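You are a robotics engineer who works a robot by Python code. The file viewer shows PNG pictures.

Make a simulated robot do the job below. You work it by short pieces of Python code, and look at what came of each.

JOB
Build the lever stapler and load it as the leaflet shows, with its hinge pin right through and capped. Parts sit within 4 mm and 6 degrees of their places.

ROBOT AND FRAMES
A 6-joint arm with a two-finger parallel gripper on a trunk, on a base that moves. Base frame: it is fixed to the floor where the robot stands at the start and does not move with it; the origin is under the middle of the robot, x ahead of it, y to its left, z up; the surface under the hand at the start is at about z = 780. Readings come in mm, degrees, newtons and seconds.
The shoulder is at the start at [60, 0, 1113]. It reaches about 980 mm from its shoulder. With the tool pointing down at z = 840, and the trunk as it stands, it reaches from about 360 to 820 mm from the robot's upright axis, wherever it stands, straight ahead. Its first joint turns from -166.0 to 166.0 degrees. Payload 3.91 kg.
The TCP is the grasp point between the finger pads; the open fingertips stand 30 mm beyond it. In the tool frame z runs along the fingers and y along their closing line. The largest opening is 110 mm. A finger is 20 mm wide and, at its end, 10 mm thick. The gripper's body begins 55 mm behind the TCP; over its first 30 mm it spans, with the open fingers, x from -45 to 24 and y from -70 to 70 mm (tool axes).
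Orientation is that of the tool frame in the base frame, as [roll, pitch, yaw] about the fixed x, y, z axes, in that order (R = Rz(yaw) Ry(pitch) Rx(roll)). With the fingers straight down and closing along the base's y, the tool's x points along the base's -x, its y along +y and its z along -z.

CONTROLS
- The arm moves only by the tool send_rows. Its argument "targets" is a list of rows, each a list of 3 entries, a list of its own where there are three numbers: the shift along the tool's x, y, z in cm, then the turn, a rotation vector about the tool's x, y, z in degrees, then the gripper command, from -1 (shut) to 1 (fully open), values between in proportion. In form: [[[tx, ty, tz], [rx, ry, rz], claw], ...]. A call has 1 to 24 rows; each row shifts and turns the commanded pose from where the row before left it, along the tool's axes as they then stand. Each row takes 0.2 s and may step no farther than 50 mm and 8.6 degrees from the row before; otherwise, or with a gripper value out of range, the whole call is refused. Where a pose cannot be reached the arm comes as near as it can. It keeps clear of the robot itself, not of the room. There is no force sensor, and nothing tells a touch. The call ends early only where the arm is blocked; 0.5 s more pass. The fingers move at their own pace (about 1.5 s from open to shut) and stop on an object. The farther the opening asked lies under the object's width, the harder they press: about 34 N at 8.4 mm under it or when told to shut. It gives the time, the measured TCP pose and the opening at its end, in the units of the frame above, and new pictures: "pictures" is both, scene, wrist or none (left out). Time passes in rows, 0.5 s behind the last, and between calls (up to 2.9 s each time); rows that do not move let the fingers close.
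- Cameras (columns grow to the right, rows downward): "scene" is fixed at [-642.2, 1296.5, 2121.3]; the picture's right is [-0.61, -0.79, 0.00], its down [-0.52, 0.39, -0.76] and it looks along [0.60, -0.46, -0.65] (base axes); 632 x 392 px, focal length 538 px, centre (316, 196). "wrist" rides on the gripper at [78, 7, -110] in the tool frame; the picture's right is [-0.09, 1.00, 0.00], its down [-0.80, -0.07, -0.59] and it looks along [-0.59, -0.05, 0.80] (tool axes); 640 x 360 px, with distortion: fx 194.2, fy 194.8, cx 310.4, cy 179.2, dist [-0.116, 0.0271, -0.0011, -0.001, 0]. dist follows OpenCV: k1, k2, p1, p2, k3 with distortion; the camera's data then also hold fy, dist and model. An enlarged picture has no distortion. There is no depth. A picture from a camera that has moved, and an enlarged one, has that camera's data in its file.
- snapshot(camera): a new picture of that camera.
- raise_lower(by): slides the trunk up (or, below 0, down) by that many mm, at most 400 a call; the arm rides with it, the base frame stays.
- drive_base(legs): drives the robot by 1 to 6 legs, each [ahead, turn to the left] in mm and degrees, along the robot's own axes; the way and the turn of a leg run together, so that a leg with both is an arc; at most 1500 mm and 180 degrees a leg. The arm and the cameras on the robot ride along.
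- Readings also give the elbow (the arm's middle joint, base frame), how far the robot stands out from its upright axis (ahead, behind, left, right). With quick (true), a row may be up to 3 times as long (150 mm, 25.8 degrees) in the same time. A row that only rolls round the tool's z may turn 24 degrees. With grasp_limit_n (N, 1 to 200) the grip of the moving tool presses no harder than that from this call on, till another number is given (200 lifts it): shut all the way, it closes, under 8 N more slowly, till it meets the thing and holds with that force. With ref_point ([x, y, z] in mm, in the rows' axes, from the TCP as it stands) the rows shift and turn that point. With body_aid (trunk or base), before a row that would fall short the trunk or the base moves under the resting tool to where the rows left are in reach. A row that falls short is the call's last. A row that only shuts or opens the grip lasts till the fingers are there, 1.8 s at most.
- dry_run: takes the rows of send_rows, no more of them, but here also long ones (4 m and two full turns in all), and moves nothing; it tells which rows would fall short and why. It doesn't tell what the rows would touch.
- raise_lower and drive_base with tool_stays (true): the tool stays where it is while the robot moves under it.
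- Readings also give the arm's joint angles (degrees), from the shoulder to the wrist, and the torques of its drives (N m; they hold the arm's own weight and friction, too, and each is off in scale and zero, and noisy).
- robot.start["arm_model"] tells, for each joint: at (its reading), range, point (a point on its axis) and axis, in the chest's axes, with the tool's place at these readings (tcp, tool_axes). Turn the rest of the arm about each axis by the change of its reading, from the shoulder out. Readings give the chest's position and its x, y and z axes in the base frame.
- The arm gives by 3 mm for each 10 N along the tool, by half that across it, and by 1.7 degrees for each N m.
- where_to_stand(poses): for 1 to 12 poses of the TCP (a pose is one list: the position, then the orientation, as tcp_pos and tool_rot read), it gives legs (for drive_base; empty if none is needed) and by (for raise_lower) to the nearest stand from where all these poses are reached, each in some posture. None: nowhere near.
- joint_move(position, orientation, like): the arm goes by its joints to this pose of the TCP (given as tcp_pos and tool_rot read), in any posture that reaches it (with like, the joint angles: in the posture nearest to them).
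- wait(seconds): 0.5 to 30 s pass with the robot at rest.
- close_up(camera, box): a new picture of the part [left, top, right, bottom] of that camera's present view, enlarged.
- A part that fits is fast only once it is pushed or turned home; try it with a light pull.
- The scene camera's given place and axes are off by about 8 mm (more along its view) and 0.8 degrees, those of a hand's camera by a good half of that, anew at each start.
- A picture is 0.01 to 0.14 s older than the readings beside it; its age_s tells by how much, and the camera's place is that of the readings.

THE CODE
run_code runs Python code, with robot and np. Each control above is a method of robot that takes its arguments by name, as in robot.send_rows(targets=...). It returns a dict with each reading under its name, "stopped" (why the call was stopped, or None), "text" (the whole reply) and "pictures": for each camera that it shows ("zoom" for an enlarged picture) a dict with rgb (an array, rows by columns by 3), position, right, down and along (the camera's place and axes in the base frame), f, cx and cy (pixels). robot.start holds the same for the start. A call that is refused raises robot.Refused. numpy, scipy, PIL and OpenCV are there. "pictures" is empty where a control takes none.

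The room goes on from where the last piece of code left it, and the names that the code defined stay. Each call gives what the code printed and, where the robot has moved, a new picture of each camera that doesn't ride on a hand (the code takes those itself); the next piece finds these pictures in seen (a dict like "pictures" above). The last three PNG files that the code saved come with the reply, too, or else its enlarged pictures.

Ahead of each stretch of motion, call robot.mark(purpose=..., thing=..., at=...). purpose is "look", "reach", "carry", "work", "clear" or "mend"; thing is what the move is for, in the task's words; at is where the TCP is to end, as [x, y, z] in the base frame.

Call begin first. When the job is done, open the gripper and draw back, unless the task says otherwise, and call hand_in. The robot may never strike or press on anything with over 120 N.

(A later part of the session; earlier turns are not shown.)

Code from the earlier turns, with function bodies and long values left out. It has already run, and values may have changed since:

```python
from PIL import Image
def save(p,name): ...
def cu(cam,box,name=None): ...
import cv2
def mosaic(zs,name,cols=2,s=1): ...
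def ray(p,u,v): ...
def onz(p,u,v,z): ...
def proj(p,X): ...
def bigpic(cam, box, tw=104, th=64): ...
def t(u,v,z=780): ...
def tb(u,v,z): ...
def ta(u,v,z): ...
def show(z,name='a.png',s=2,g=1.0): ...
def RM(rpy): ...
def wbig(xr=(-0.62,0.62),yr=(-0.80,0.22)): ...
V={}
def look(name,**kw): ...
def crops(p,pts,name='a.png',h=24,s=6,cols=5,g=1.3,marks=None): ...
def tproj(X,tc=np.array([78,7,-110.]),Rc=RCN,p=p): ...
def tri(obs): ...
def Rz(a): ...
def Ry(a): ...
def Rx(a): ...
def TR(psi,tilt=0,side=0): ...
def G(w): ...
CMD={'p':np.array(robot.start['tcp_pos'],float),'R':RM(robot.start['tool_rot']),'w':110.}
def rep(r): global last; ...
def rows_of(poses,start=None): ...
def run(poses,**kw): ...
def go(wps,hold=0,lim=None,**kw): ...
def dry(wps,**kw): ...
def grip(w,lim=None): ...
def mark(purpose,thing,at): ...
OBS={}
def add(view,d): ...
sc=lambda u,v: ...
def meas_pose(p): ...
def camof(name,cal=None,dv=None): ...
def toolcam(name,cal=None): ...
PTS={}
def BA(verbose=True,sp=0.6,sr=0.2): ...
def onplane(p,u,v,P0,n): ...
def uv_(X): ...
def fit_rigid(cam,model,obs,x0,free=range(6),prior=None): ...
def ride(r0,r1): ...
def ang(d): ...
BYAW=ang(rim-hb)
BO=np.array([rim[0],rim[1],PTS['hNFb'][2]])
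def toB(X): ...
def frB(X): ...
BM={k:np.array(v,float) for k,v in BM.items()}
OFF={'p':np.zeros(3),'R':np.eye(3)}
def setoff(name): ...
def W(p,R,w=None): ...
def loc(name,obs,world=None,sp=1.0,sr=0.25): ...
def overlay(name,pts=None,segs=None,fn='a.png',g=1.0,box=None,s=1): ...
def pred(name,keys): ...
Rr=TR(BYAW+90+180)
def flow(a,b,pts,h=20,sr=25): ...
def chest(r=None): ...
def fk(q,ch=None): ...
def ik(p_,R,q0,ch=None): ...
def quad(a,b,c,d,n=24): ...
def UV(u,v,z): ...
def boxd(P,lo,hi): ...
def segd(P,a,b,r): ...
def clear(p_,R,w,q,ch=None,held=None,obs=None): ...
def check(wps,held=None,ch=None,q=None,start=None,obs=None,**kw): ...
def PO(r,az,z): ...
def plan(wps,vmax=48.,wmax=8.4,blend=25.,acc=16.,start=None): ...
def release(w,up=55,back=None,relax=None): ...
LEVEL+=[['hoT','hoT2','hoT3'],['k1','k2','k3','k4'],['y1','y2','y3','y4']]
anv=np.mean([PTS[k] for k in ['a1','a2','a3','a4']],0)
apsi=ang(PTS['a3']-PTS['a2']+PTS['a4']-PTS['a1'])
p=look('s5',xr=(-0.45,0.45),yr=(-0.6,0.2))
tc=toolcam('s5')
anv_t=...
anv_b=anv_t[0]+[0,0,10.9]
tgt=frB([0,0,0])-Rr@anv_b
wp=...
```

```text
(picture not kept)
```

```python
wp[3]=(PO(390,46,1035),TR(172),None)
check(wp,held=([-17,-15,24],[17,15,36]),acc=20)
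mark('carry','anvil',tgt)
go(wp,acc=20)
p=look('t5',xr=(-0.9,0.5),yr=(-0.6,0.2));overlay('t5',[frB(x) for x in BM.values()])
```

```text
23 rows; min clear [('cart-cam', 47, 18), ('cart-held', 52, 15), ('cart-body', 58, 14), ('cart-fing', 59, 14)] 
  qend [  18.2   39.4  125.5   -0.    15.1 -142. ] maxdq [ 8.1  7.  10.4  0.1  4.8  4.4] q5min 15.0
t 35.9 tcp [338.7, 616.8, 848.0] d [0.7 0.1 2.4] rot [179.7, 0.0, 19.4] drot [-0.3 -0.1 -0.2] w 29.5 stop None
   q [18.1, 39.2, 0.0, 125.3, -0.9, 15.7, -140.8] tq [0.32, -17.84, -1.07, -2.63, -0.12, 0.01, -0.09] chest [100.9, 207.4, 1112.7]
at 36 s; pictures: scene, a.png
```

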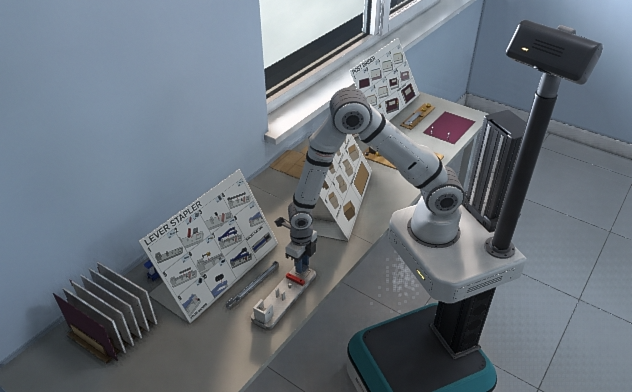

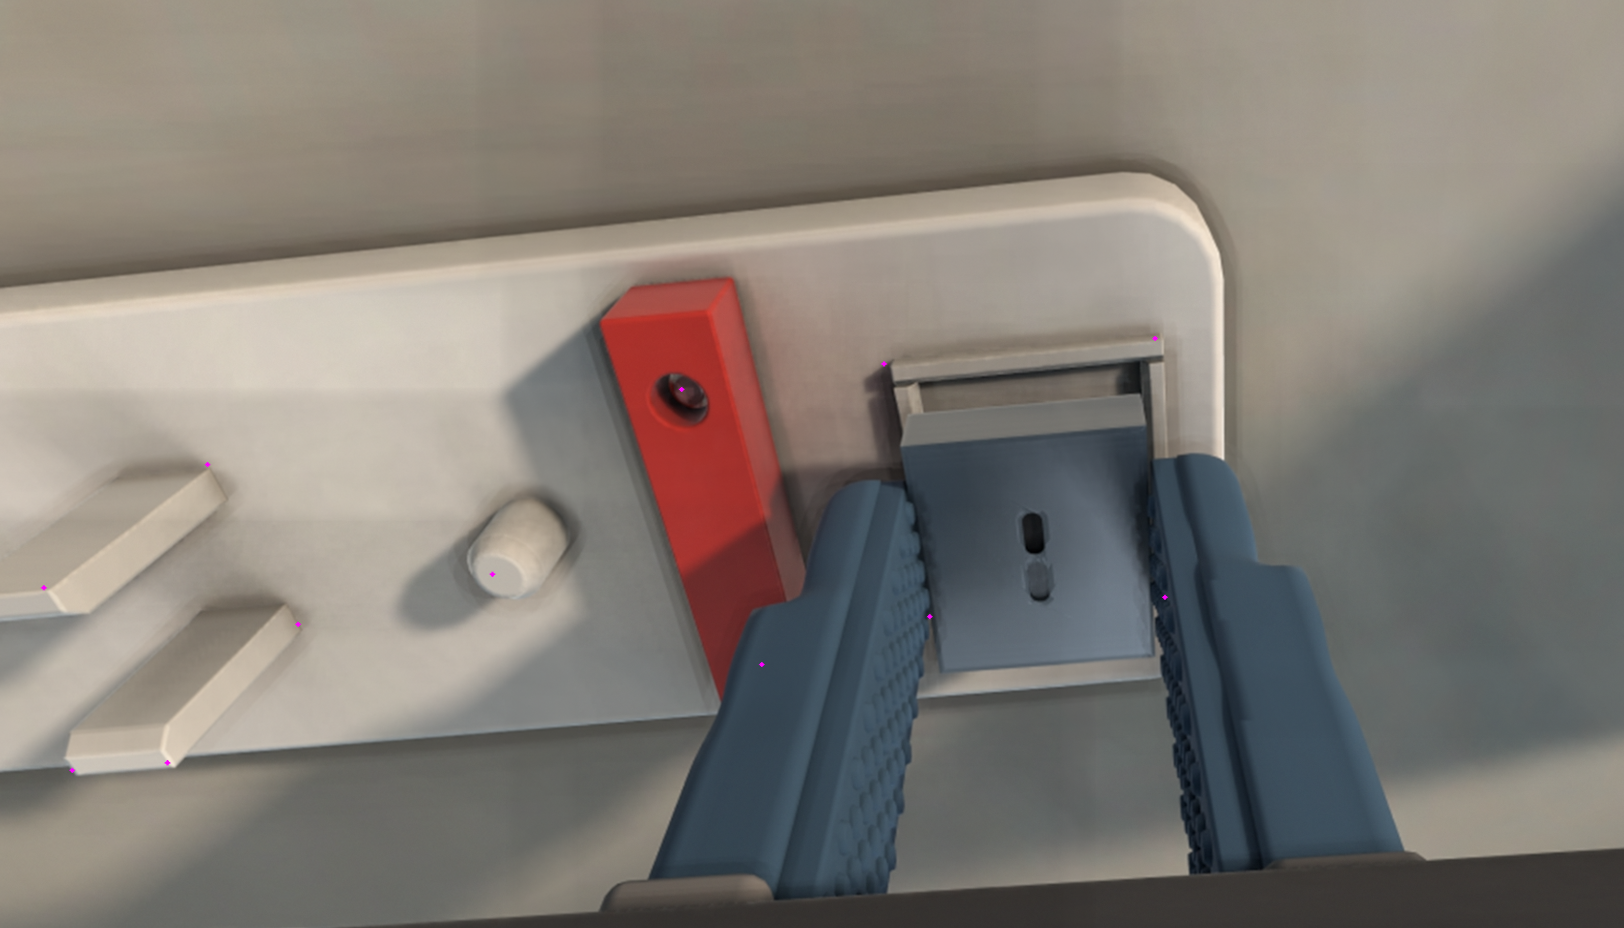

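```python
c=loc('t5',{'rimFH':(891,366),'rimFF':(1163,339),'pegS':(498,575),'gFF':(50,590),'gNH':(77,774),'gNF':(174,767),'gFFb':(213,467),'gNFb':(302,627)})
print('anvil',toB(c['T']+c['R']@anv_b),ang(c['R'][:,0])-BYAW-90)
for uv,z in (((601,320),13.6),((710,310),13.6),((631,286),0),((733,278),0),((679,399),13.6)): print(toB(onz(c,*uv,BO[2]+z)))
Ra=Rr@Rz(-0.3)
tgt=frB([0,0,0])-Ra@anv_b
go([W(tgt+[0,0,6],Ra),W(tgt+[0,0,-1.2],Ra)],acc=3,blend=1,hold=1)
p=look('t6',xr=(-0.9,0.5),yr=(-0.6,0.2));overlay('t6',[frB(x) for x in BM.values()])
```

```text
dv [-0.3  1.1 -0.4 -0.1 -0.1 -0. ] res [ 0.1 -0.8 -0.4  0.3  0.7  1.4 -0.2  0.6  0.4 -0.3 -1.  -1.  -0.4 -0.   0.8 -0.1]
off [1.1 1.1 1.5] [-0.4 -0.3 -0.2]
anvil [-0.6  0.9 13.5] -0.17156909609653326
[-51.2  33.3  13.6]
[-37.5  33.2  13.6]
[-51.3  33.3   0. ]
[-37.6  33.    0. ]
[-44.5  22.5  13.6]
t 36.9 tcp [338.6, 616.5, 834.5] d [1.1 0.8 3.6] rot [-179.9, 0.0, 19.9] drot [-0.3 -0.2 -0.2] w 29.5 stop None
   q [18.3, 41.0, 0.0, 125.2, 0.2, 13.8, -142.5] tq [0.68, -14.83, -0.83, -1.37, -0.16, 0.4, -0.17] chest [100.5, 207.3, 1112.9]
at 37 s; pictures: scene, a.png
```

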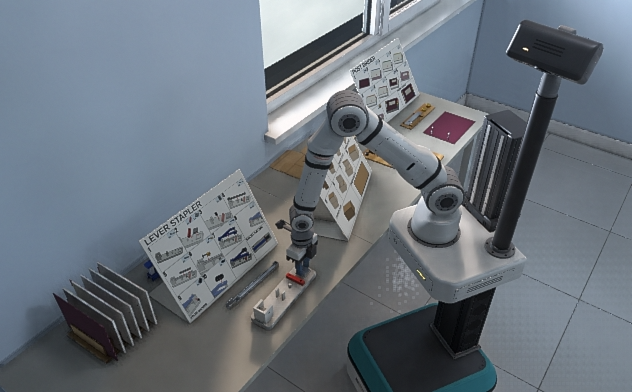

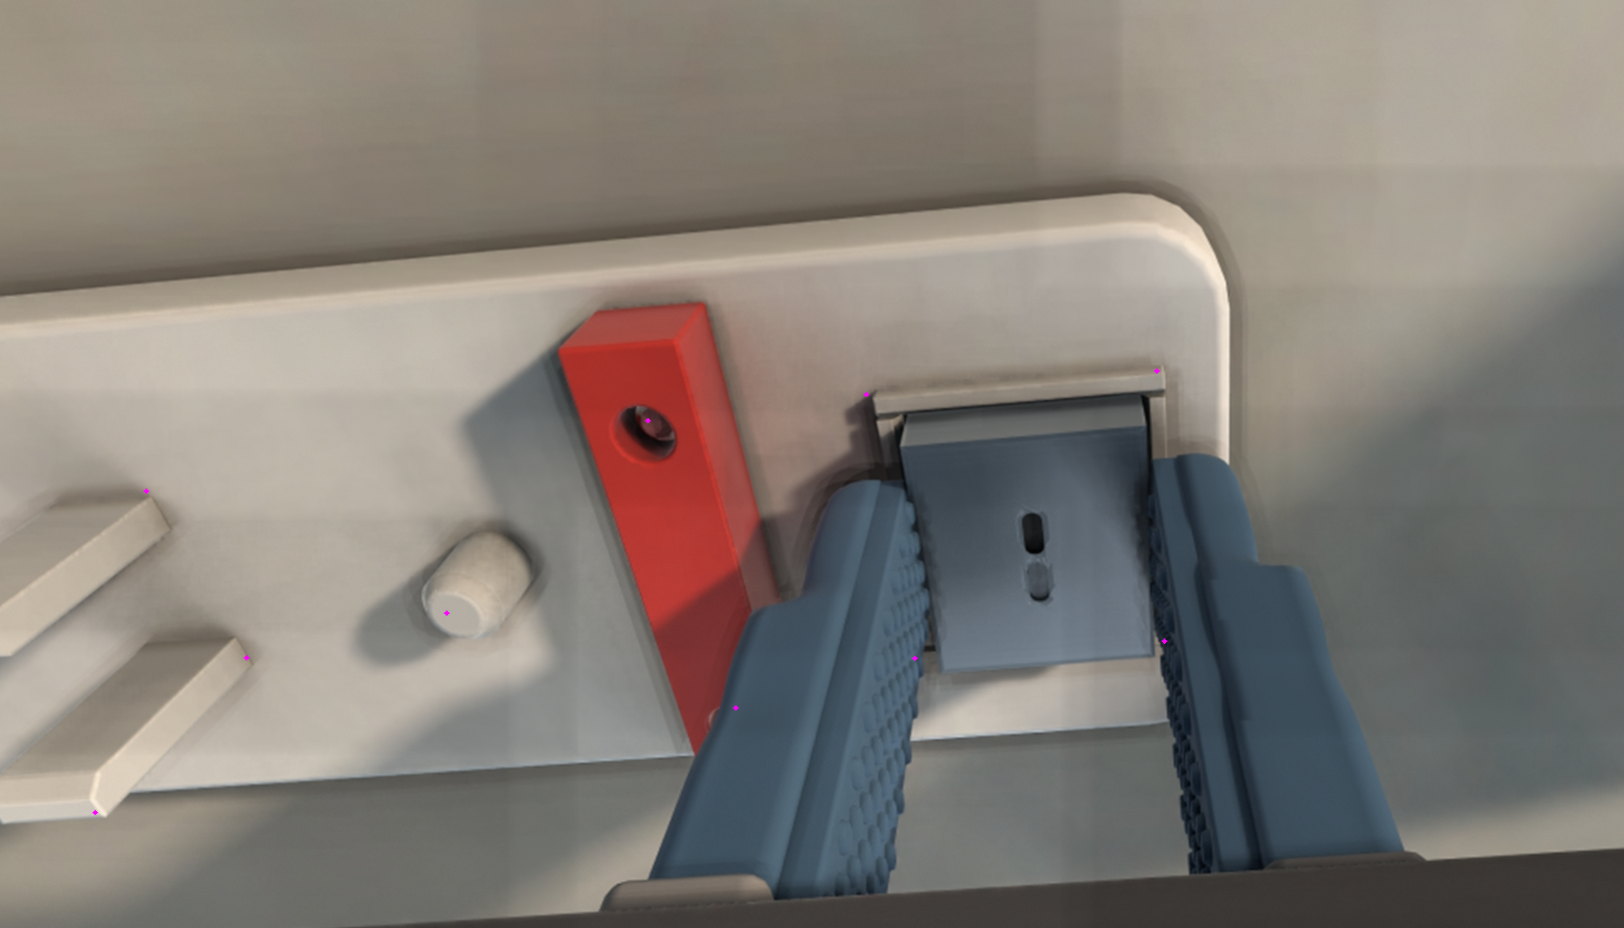

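```python
BM.update({'rFH':np.array([-51.2,33.3,13.6]),'rFF':np.array([-37.5,33.2,13.6]),'rFHb':np.array([-51.3,33.3,0]),'rFFb':np.array([-37.5,33.1,0]),
 'rNH':np.array([-51.2,-32.5,13.6]),'rNF':np.array([-37.5,-32.6,13.6])})
c=loc('t6',{'rimFH':(873,395),'rimFF':(1165,368),'pegS':(455,613),'gNF':(105,815),'gFFb':(152,495),'gNFb':(251,660),'rFH':(560,351),'rFF':(676,340),'rFHb':(596,311),'rFFb':(704,303)})
print('anvil',toB(c['T']+c['R']@anv_b))
show(cu('scene',[270,255,330,300]),'a.png',1,1.3)
```

```text
dv [ 0.2  1.1  0.4 -0.4  0.1 -0.1] res [-0.   0.9 -2.4  3.5 -0.5  2.4 -0.2  1.2  0.5 -0.6  1.7  0.2 -0.4 -2.   1.  -0.3 -0.8 -1.2  0.9 -1.3]
off [1.9 0.8 4.4] [-0.6 -0.1 -0.2]
anvil [0.6 0.6 1.7]
at 37 s; pictures: a.png
```

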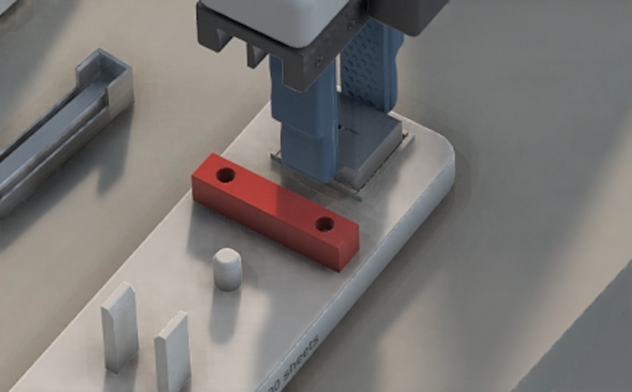

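```python
mark('clear','anvil',CMD['p']+[0,0,58])
release(38,relax=[0,0,2.5])
z=cu('scene',[355,125,455,187]);cz=dict(z);V['ZB2']=z
z2=cu('wrist',[255,85,375,160])
mosaic([z['rgb'][:358,:632],z2['rgb'][:358,:632]],'a.png',2,1.3)
print(proj(camof('ZB2'),[637,-152,817])*1.3)
```

```text
t 39.1 tcp [339.7, 615.3, 887.6] d [ 2.2 -0.4 -0.8] rot [-179.5, 0.2, 19.9] drot [ 0.   0.1 -0.2] w 38.3 stop None
   q [18.7, 33.2, 0.0, 126.4, 1.5, 20.3, -144.2] tq [0.08, -15.62, -0.87, -3.7, -0.05, 0.07, -0.11] chest [100.7, 207.5, 1112.7]
[[416.2 161.1]]
at 39 s; pictures: scene, a.png
```

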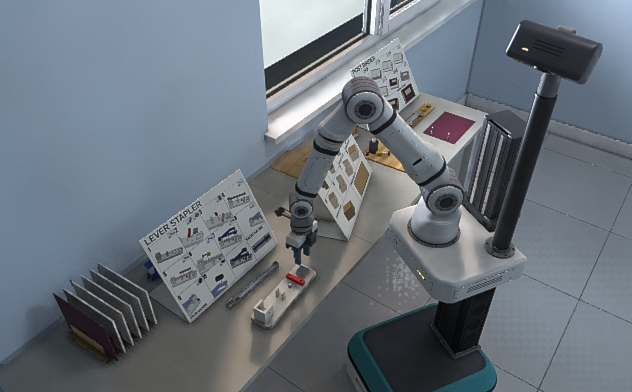

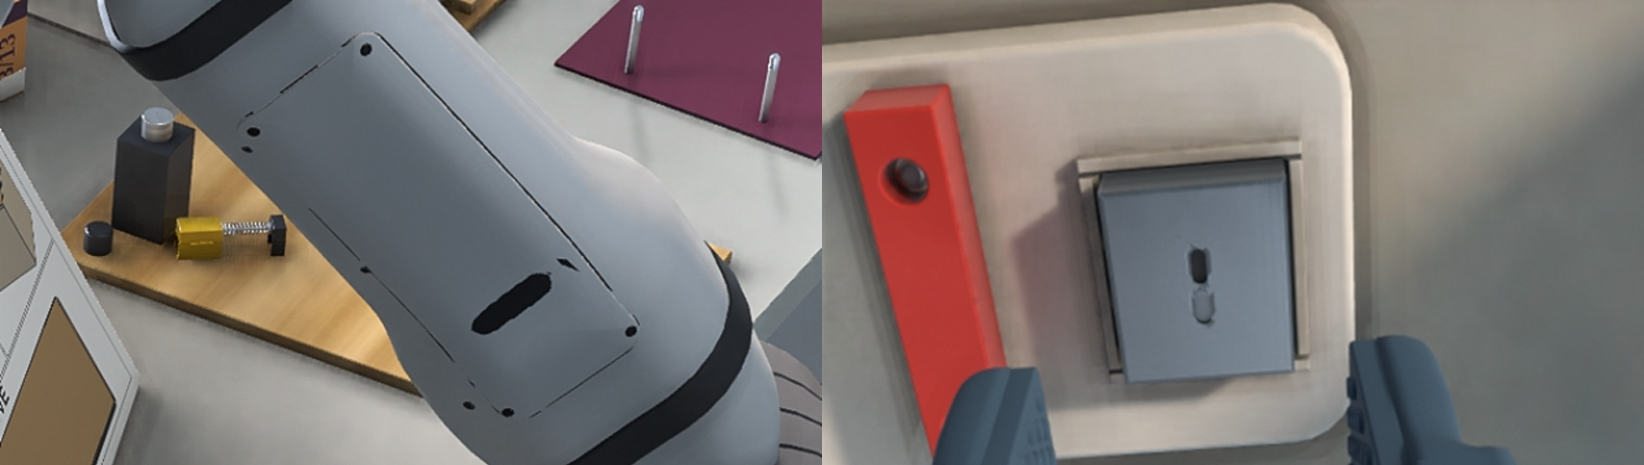

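```python
p=look('t7',xr=(-1.2,0.5),yr=(-0.7,0.2))
OFF['p']=np.zeros(3);OFF['R']=np.eye(3)
def to_board(p_,psi,w,psi0=None):
    psi0=psi0 if psi0 is not None else 199.6
    f=lambda s:TR(psi0+(psi-psi0)*s)
    return [(PO(390,46,1035),f(0.2),w),(PO(385,10,1035),f(0.5),w),(np.array(p_)*0.55+0.45*PO(385,0,1035)+[0,0,25],f(0.8),w),(p_,TR(psi),w)]
wp=to_board([637,-152,885],100,34);check(wp,acc=20)
mark('reach','spring',[637,-152,833])
go(wp,acc=20)
p=look('s6',xr=(-0.8,0.9),yr=(-0.8,0.25));overlay('s6',[PTS[k] for k in ['b0','y1','y2','s1a','s1b','s1c','s1d','s2a','s2b','s2c','s2d']]+[[637,-152,817]])
```

```text
21 rows; min clear [('cart-fing', 49, 6), ('cart-cam', 52, 3), ('cart-body', 60, 6), ('cart-wrist', 113, 2)] 
  qend [ 114.5   57.6   71.7   -0.    50.7 -138.7] maxdq [8.2 6.6 8.3 0.3 5.  2.7] q5min 21.0
t 43.8 tcp [638.3, -150.8, 885.6] d [1.3 1.2 0.6] rot [-179.8, -0.1, -80.0] drot [-0.1 -0.2  0. ] w 34.2 stop None
   q [114.3, 57.3, 0.0, 72.2, 0.0, 50.3, -138.5] tq [0.29, -24.99, -0.54, -7.03, -0.1, -0.07, -0.19] chest [100.8, 207.3, 1112.7]
at 44 s; pictures: scene, a.png
```

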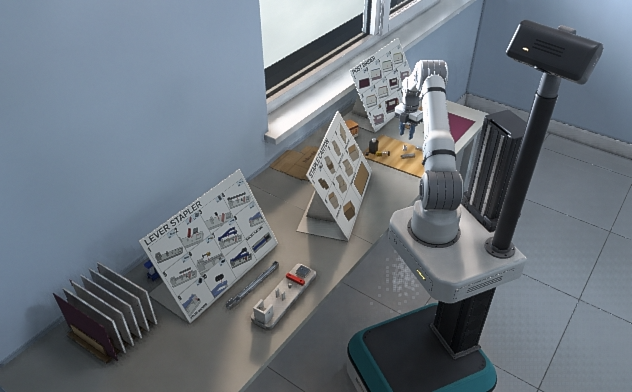

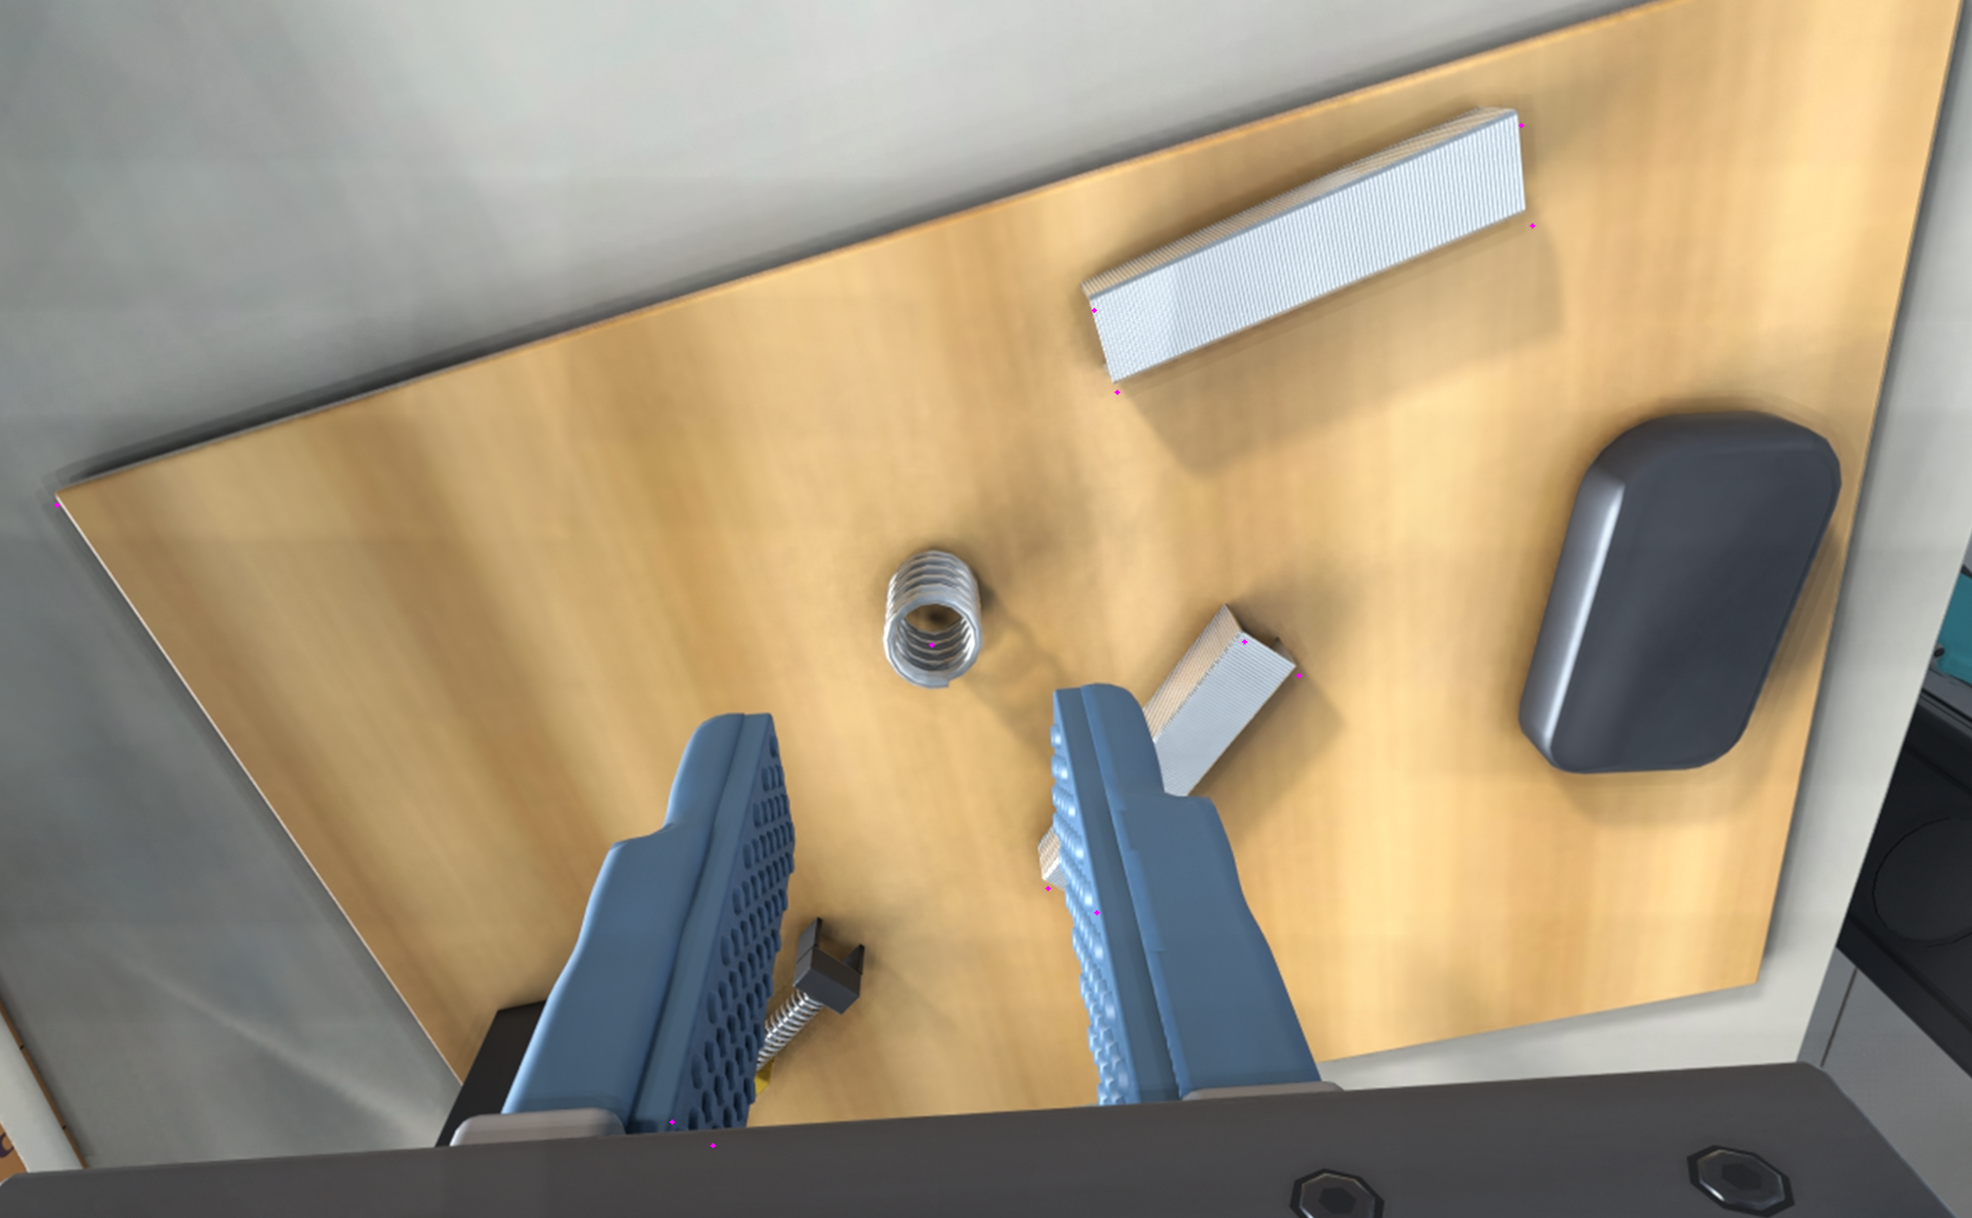

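```python
add('s6',{'b0':(56,495),'s1b':(1090,297),'s1c':(1113,382),'s1a':(1517,112),'s1d':(1526,209),'s2a':(1242,632),'s2d':(1296,665),'s2ab':(1226,604),'s1bb':(1083,286),'b2':(1757,982),'kb1':(819,918),'k2':(860,973),'k3':(841,1014),'hoB':(498,1010),'spr':(933,640)})
add('s2',{'spr':(1269,717)})
BA();setoff('s6');print(PTS['spr'])
def circ(c,r,n=(0,0,1),N=32):
    n=np.array(n,float);a=np.cross(n,[0.3,0.5,0.81]);a/=np.linalg.norm(a);b=np.cross(n,a);t_=np.linspace(0,2*np.pi,N+1)[:,None]
    return np.array(c)+r*(np.cos(t_)*a+np.sin(t_)*b)
sp_=PTS['spr']
overlay('s6',segs=[circ(sp_,8),circ([sp_[0],sp_[1],790.5],8)],box=(840,520,1030,720),s=3)
```

```text
{'tc': array([  74.71,    8.13, -107.52]), 'rv': array([ 0.04, -0.02,  0.12]), 'sp': array([ 6.41, 13.03,  5.49]), 'sr': array([-0.04, -0.55, -0.39]), 'fa': np.float64(9.738688343980531), 'fe': np.float64(2.072720318229261)} 
sd [0.54 0.4  0.74 0.12 0.14 0.1  4.03 2.85 4.92 0.12 0.12 0.08 0.12 0.23]
ZA None rms 0.49 []
ZB None rms 0.61 []
s0 [-0.1  -0.69  0.37 -0.11 -0.09 -0.01] rms 2.1 [('hoB', [9.1, 11.3])]
s1 [-0.06 -0.64 -0.19 -0.03  0.09 -0.16] rms 2.52 [('hoB', [-0.9, 17.0]), ('k1', [-3.2, 0.2])]
s2 [ 0.26  0.87 -0.08  0.    0.07 -0.02] rms 0.58 []
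s4 [ 0.44 -0.09 -0.84  0.05 -0.12 -0.17] rms 0.49 []
s6 [-0.27  1.12  0.83 -0.07  0.04 -0.05] rms 17.26 [('hoB', [91.4, -8.7]), ('k2', [-0.5, 22.2])]
t0 [ 0.17 -0.47 -0.01 -0.13 -0.12 -0.06] rms 0.88 []
t1 [-0.48  0.2  -0.09  0.    0.08 -0.1 ] rms 0.41 []
fing [-0.38  0.22 -1.31 -0.23  1.09 -2.17  3.45 -1.32  0.99  0.54  1.73  5.82 -1.98 -0.6   0.2  -1.65  0.41  0.45 -1.27 -0.01]
off [1.2 3.  0.8] [-0.2 -0.1 -0.1]
[ 636.3 -149.8  813.3]
at 44 s; pictures: a.png
```

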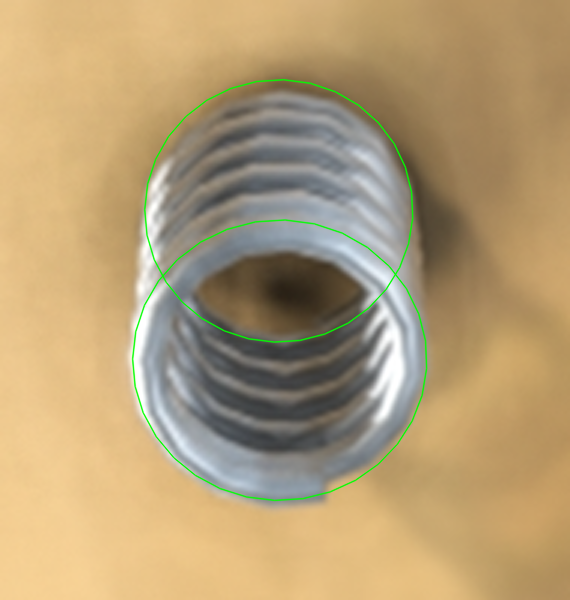

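```python
OBS['hoB'].pop('s6');OBS['k2'].pop('s6');BA(False);setoff('s6');sp_=PTS['spr']+[0,0.3,0]
go([W([sp_[0],sp_[1],833.5],TR(100))],acc=9)
grip(0,lim=12)
p=look('s7',xr=(-0.3,0.3),yr=(-0.45,0.1))
tc=toolcam('s7');overlay(tc,segs=[circ([0,0,19.7],8),circ([0,0,43],8)],s=1.5)
```

```text
off [1.2 2.8 0.9] [-0.1 -0.1 -0.1]
t 45.1 tcp [636.0, -154.4, 834.6] d [ 0.8 -2.1  2. ] rot [-179.9, 0.0, -79.9] drot [-0.1 -0.2 -0. ] w 34.2 stop None
   q [114.7, 62.4, 0.0, 70.7, 0.1, 46.8, -138.9] tq [0.24, -25.53, -1.12, -6.17, -0.08, -0.03, -0.06] chest [100.8, 207.2, 1112.7]
t 47.0 tcp [637.4, -154.8, 835.0] d [ 2.2 -2.5  2.4] rot [-179.9, 0.0, -79.9] drot [-0.1 -0.2 -0. ] w 15.8 stop None
   q [114.7, 62.5, 0.0, 70.4, 0.1, 47.0, -139.0] tq [1.27, -24.67, -1.19, -6.81, 0.04, 0.18, -0.19] chest [100.7, 207.3, 1112.7]
at 47 s; pictures: scene, a.png
```

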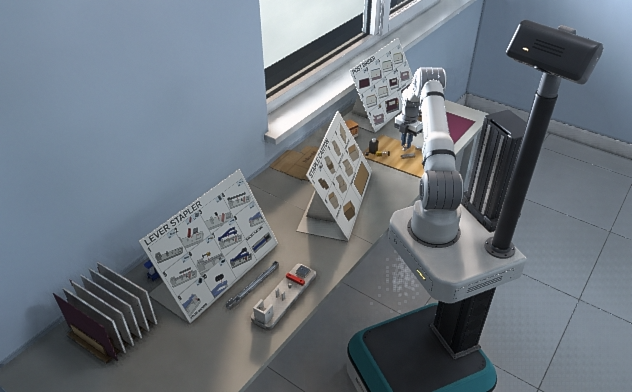

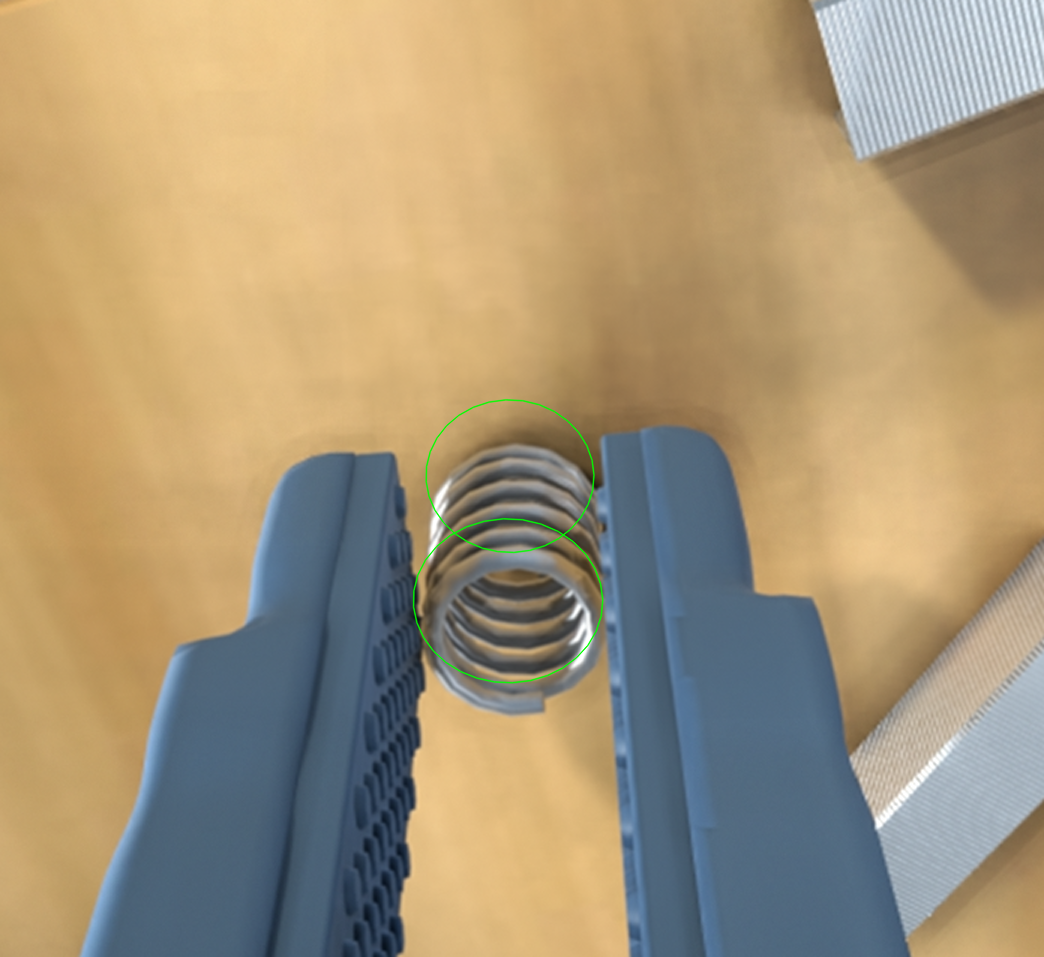

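```python
c=loc('s7',{'s1c':(860/1.5,159/1.5),'s1b':(816/1.5,8/1.5)},PTS)
zt=c['T'][2]-813.4;zb=c['T'][2]-790
top=onplane(tc,514/1.5,632/1.5,[0,0,zt],np.array([0,0,1.]));edge=onplane(tc,513/1.5,444/1.5,[0,0,zb-0.7],np.array([0,0,1.]));print(top,edge)
spr_b=np.array([0.5*(top[0]+edge[0]-8),0.3,zb]);print(spr_b)
OFF['p']=np.array([1.0,0.5,0.5]);OFF['R']=np.eye(3)
def to_stapler(p_,psi0,psi=199.6,up=55,final=None):
    f=lambda s:TR(psi0+(psi-psi0)*s);p0=CMD['p']
    return [(p0+[0,0,up],None,None),((p0+[0,0,up])*0.55+0.45*PO(385,0,1035)+[0,0,25],f(0.2),None),(PO(385,10,1035),f(0.5),None),(PO(390,46,1035),f(0.8),None)]
tgt=frB([-76.4,0,0])-Rr@spr_b
wp=to_stapler(None,100)+[W(tgt+[0,0,70],Rr),W(tgt+[0,0,22],Rr)]
check(wp,held=([-12,-8,20],[5,8,46]),acc=20)
mark('carry','spring',tgt)
go(wp,acc=20)
p=look('t8',xr=(-0.7,0.8),yr=(-0.6,0.2));overlay('t8',[frB(x) for x in BM.values()])
```

```text
dv [-0.4  0.4  0.1  0.   0.  -0.1] res [-0.8  0.2  0.8 -0.1]
off [ 1.9 -1.5  2.4] [-0.  -0.1 -0.1]
[-4.1  0.2 21.6] [ 2.8  0.6 44.3]
[-4.6  0.3 45. ]
24 rows; min clear [('cart-held', 60, 15), ('cart-body', 60, 14), ('cart-fing', 60, 14), ('cart-cam', 64, 17)] 
  qend [  11.2   40.2  116.2   -0.    23.6 -135. ] maxdq [8.2 6.3 8.9 0.  3.  2.7] q5min 24.0
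t 52.3 tcp [318.6, 689.9, 867.3] d [ 2.3 -0.   2.1] rot [179.8, 0.0, 19.7] drot [-0.2 -0.1  0.1] w 15.8 stop None
   q [11.4, 40.0, 0.0, 116.0, -0.3, 24.1, -134.9] tq [0.27, -18.21, -1.09, -5.18, -0.11, 0.1, -0.13] chest [100.7, 207.5, 1112.7]
at 52 s; pictures: scene, a.png
```

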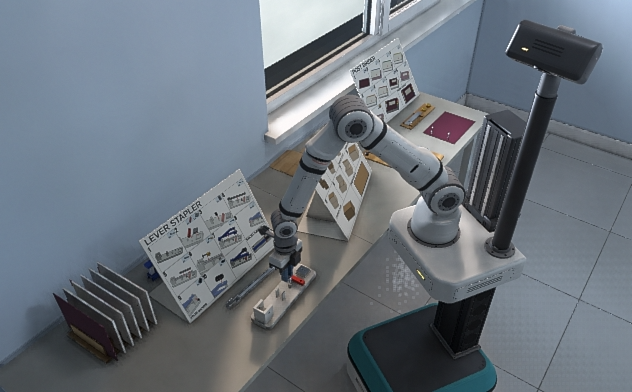

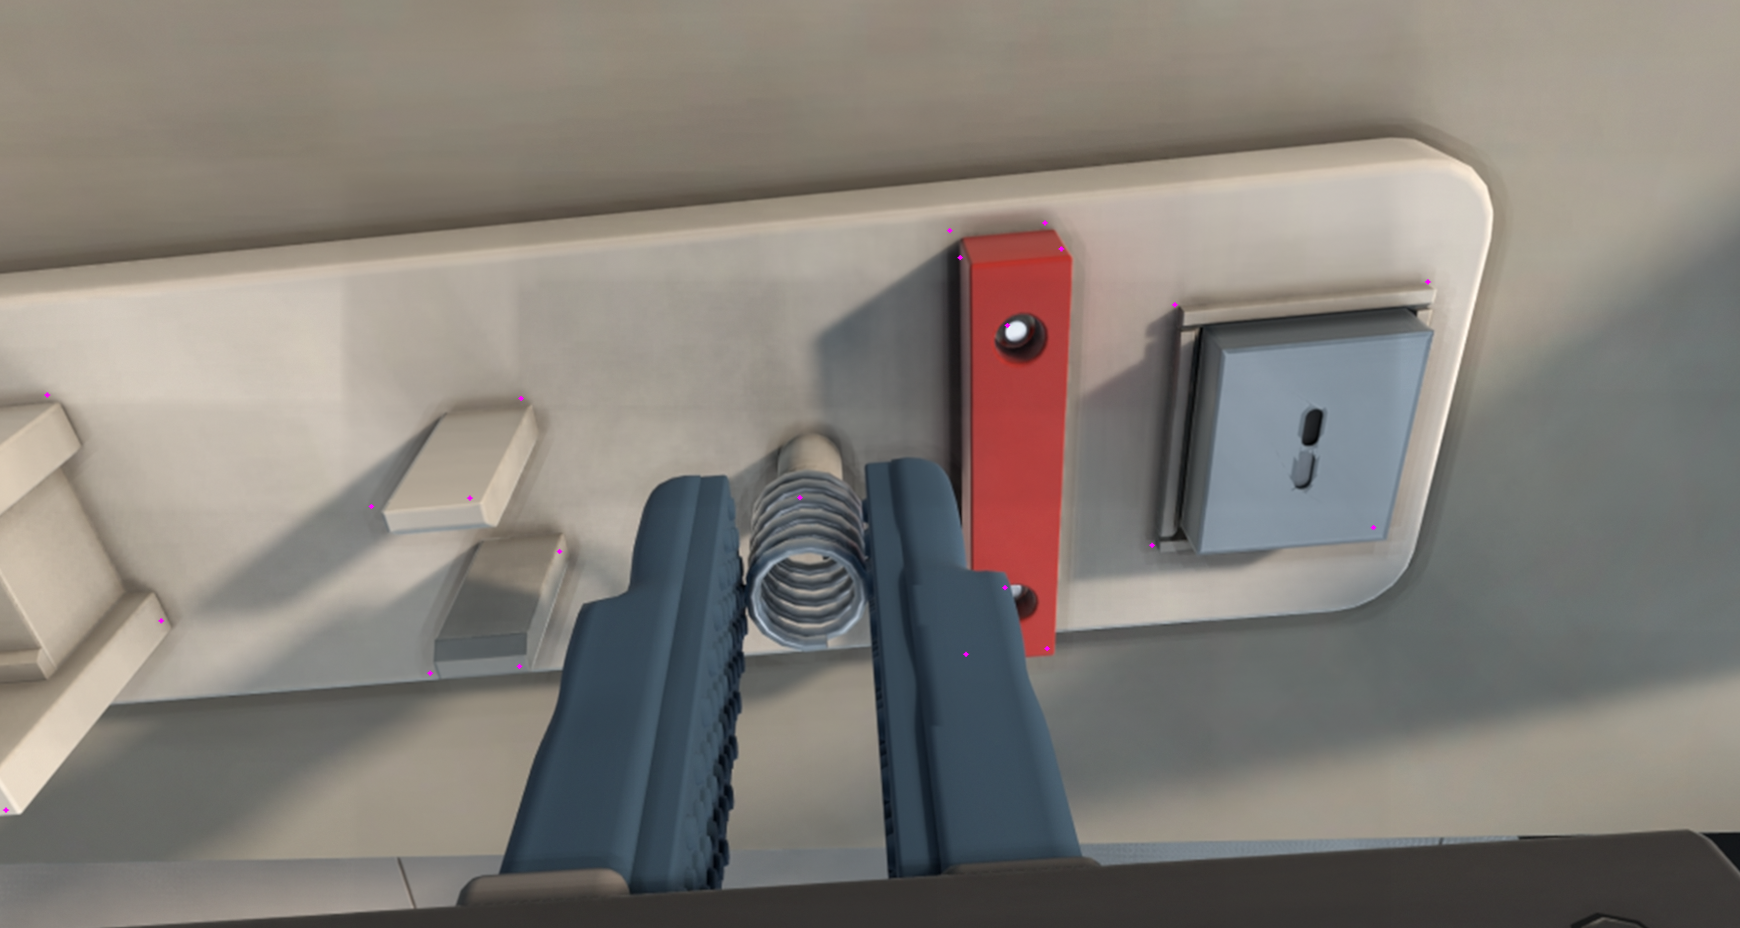

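```python
c=loc('t8',{'rimFH':(1183,311),'rimFF':(1436,288),'rimNH':(1160,551),'gFH':(383,514),'gFF':(481,505),'gNH':(440,680),'gNF':(531,673),'gFFb':(531,405),'rFH':(971,265),'rFF':(1072,257),'rFHb':(961,238),'rFFb':(1055,230),'rNF':(1054,655),'hNF':(19,813),'hNFb':(172,627),'hFFb':(60,401)})
print('spring',toB(c['T']+c['R']@spr_b))
for uv in [(1222,351),(1432,332),(1385,539),(1200,553)]: print(toB(onz(c,*uv,BO[2]+11)))
go([W(tgt+[0,0,17],Rr),W(tgt+[0,0,0.5],Rr)],acc=3.5,blend=1,hold=1)
p=look('t9',xr=(-0.7,0.8),yr=(-0.6,0.2));overlay('t9',[frB(x) for x in BM.values()],box=(350,150,1500,750))
```

```text
dv [ 0.6  1.6 -0.2  0.1 -0.  -0.1] res [ 0.9  0.7  0.7  0.8  0.3  0.   0.4 -0.6  0.6  0.2  0.9 -0.9 -1.1 -0.7  0.3 -0.2 -0.7  0.3 -0.7 -0.4 -1.6 -0.1 -0.6  0.3  1.5 -0.9 -0.2  2.4 -0.3 -1.1 -0.4
  0.6]
off [3.5 1.3 2. ] [-0.1 -0.1  0. ]
spring [-76.2   2.7  23.5]
[-14.7  17.   11. ]
[15.1 17.1 11. ]
[ 15.1 -16.7  11. ]
[-14.3 -16.6  11. ]
t 53.6 tcp [315.3, 689.5, 845.9] d [1.5 0.4 3.7] rot [179.8, 0.0, 19.7] drot [-0.3 -0.1  0.1] w 15.6 stop None
   q [11.1, 42.8, 0.0, 115.9, -0.4, 21.4, -134.5] tq [-0.22, -18.83, -0.87, -3.85, -0.12, -0.05, -0.17] chest [100.9, 206.1, 1112.5]
at 54 s; pictures: scene, a.png
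```

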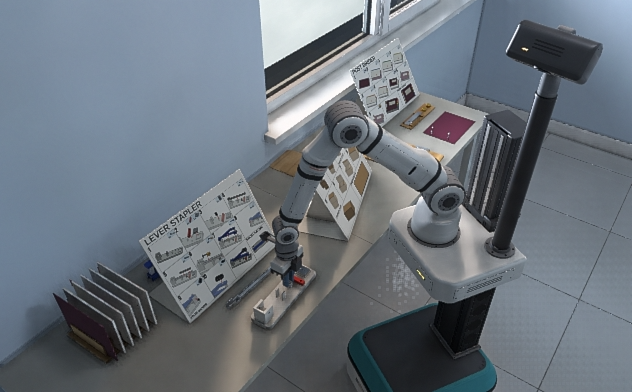

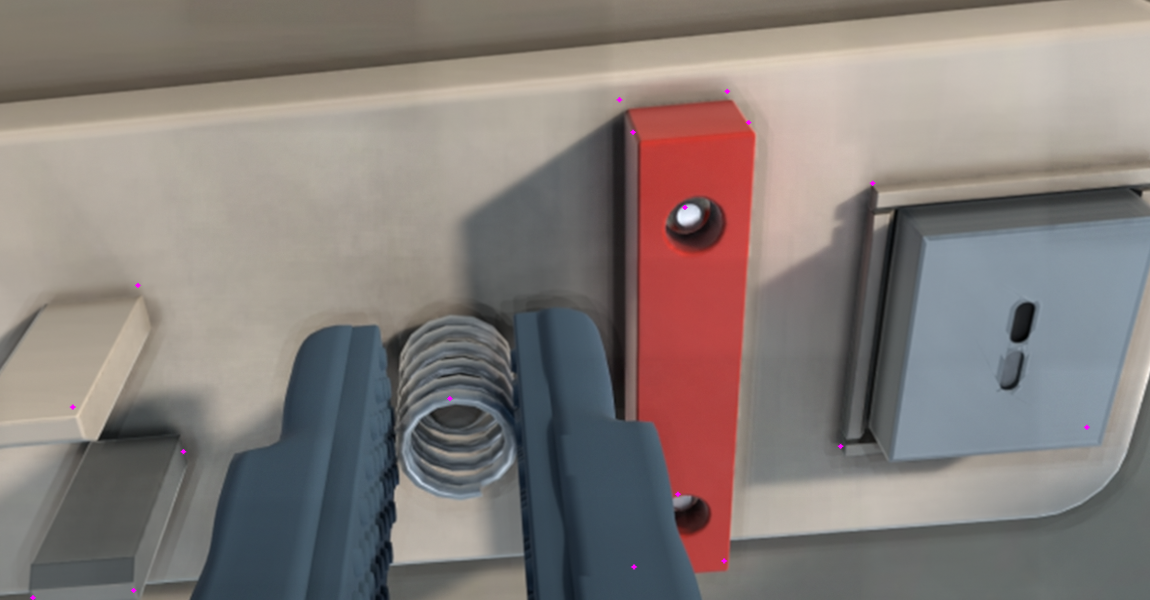

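```python
mark('clear','spring',CMD['p']+[0,0,45])
release(24,up=45)
p=look('t10',xr=(-1.2,0.7),yr=(-0.98,0.1))
overlay('t10',[frB(x) for x in BM.values()],s=0.8)
cA=camof('ZA')
for n,(u,v,z) in dict(rearN=(315,800,781),frontN=(1045,160,781),rearF=(262,765,781)).items(): print(n,toB(onz(cA,u/3,v/3,z)))
print(toB(tri([(camof('t0'),863,19),(cA,988/3,67/3)])[0]),toB(tri([(camof('t0'),862,105),(cA,1043/3,101/3)])[0]))
```

```text
t 55.5 tcp [315.9, 687.8, 887.6] d [ 2.1 -1.3  0.4] rot [179.8, 0.0, 19.7] drot [-0.3 -0.1  0.1] w 23.5 stop None
   q [11.2, 37.2, 0.0, 116.8, -0.3, 26.1, -134.6] tq [0.63, -17.71, -1.01, -4.93, -0.08, 0.05, -0.16] chest [101.0, 206.1, 1112.5]
rearN [-238.5  115.   -17.7]
frontN [-10.4  91.  -17.7]
rearF [-237.4  130.3  -17.7]
[ -8.4 107.    1.9] [-9.9 90.3  1.8]
at 56 s; pictures: scene, a.png
```

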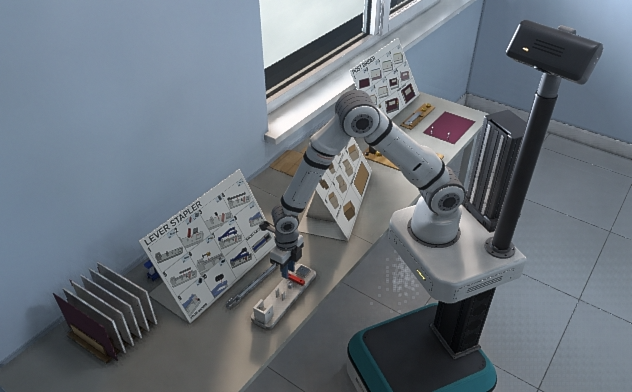

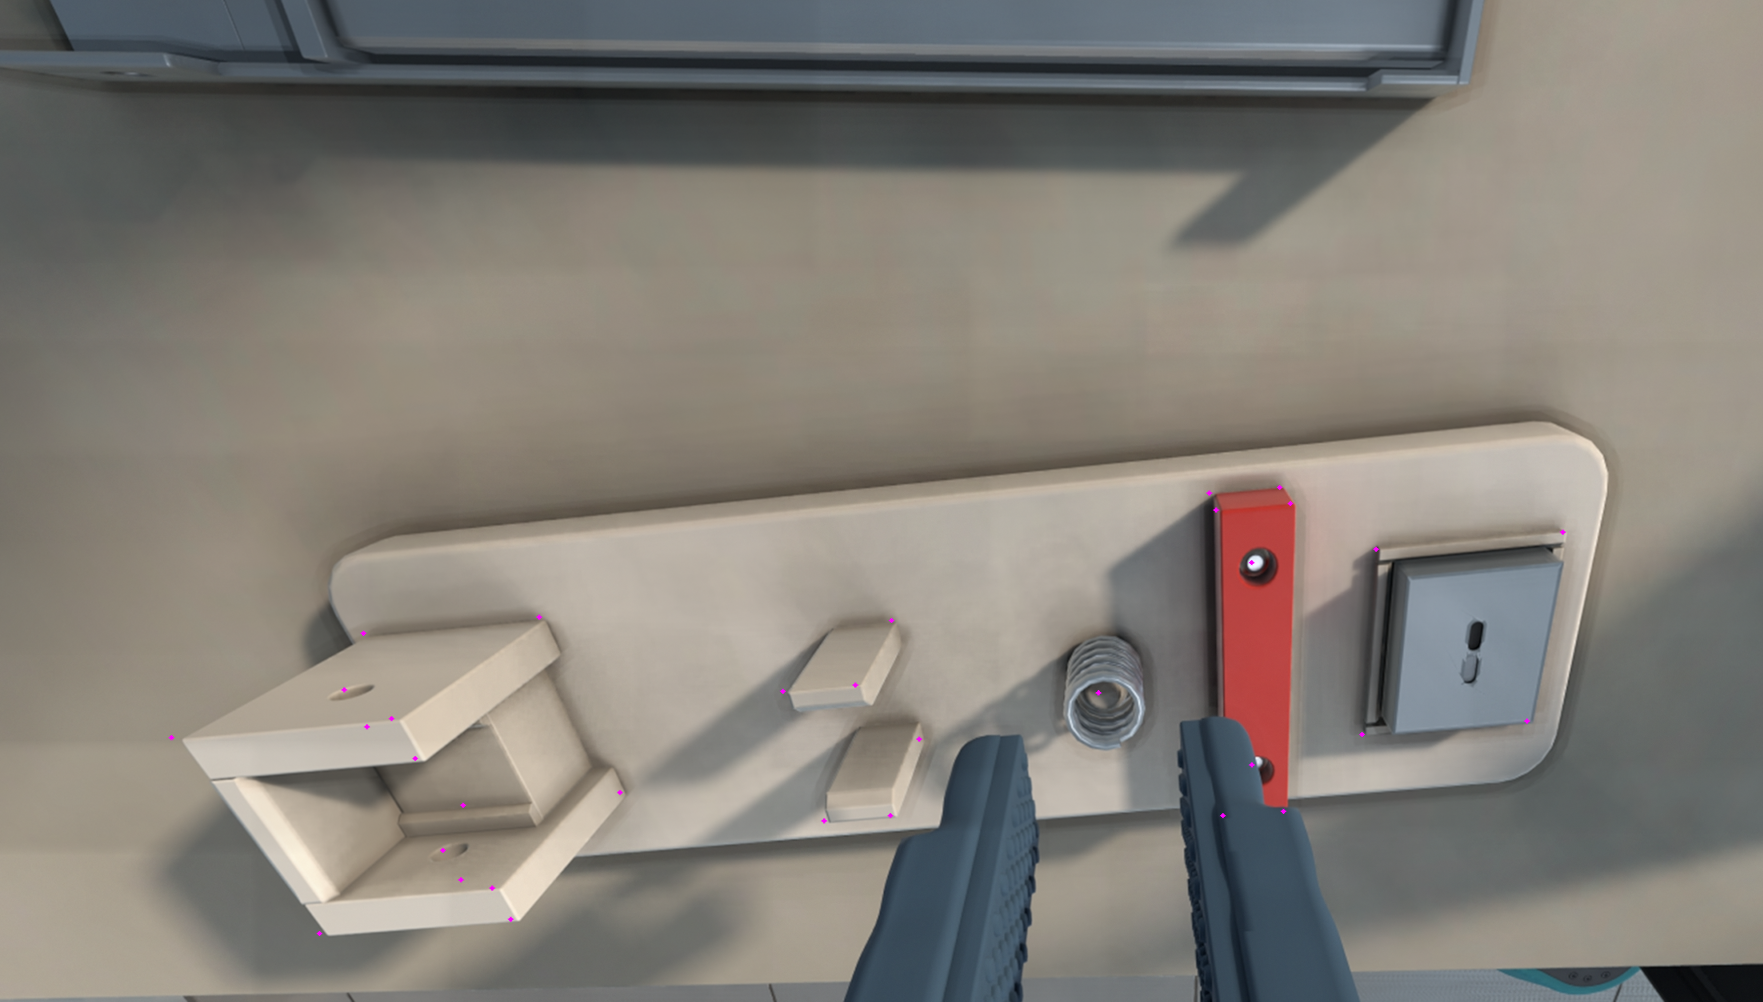

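```python
k=1/0.8
c=loc('t10',{n:(u*k,v*k) for n,(u,v) in {'hFB':(182,741),'hFF':(401,722),'hFFi':(424,761),'hNFi':(500,889),'hNF':(519,920),'hNB':(329,936),'hNFb':(627,794),'hFFb':(546,620),'gFH':(789,694),'gFF':(861,687),'gNH':(830,823),'gNF':(897,817),'rimFH':(1379,551),'rimFF':(1565,532),'rimNH':(1366,735),'rFH':(1221,511),'rFF':(1294,504),'hFo':(351,693),'hNi':(449,852)}.items()})
def cropim(p,box,s=2,g=1.3):
    im=p['rgb'][box[1]:box[3],box[0]:box[2]].astype(float);lo,hi=np.percentile(im,0.3),np.percentile(im,99.7)
    im=(255*np.clip((im-lo)/(hi-lo),0,1)**(1/g)).astype(np.uint8)
    return cv2.resize(im,None,fx=s,fy=s,interpolation=cv2.INTER_CUBIC)
Image.fromarray(np.vstack([cropim(V['t10'],(250,850,850,1180),2,1),cropim(V['t1'],(0,600,600,930),2,1)])).save('a.png')
z=cu('scene',[218,285,258,315]);z2=cu('scene',[255,255,295,285]);V['ZM1']=z;V['ZM2']=z2
Image.fromarray(np.hstack([cropim(z,(0,0,632,392),1.5,1.3),cropim(z2,(0,0,632,392),1.5,1.3)])).save('b.png')
print(z['f'])
```

```text
dv [ 0.2  1.1  0.4  0.  -0.  -0.2] res [ 0.1  0.2 -0.4 -0.5  0.1  0.2  0.3  1.  -0.5  1.  -0.8 -0.7 -1.4  0.3 -0.2 -0.2  0.2 -0.9  0.4 -0.1  0.  -1.1 -1.2 -0.3  0.6 -1.3  1.   0.5 -0.6 -0.6 -1.1
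  0.6  0.2  1.   2.5  0.   2.1  0.5]
off [ 2.7 -0.5  0.5] [-0.2 -0.2  0. ]
7036.5
at 56 s; pictures: a.png, b.png
```

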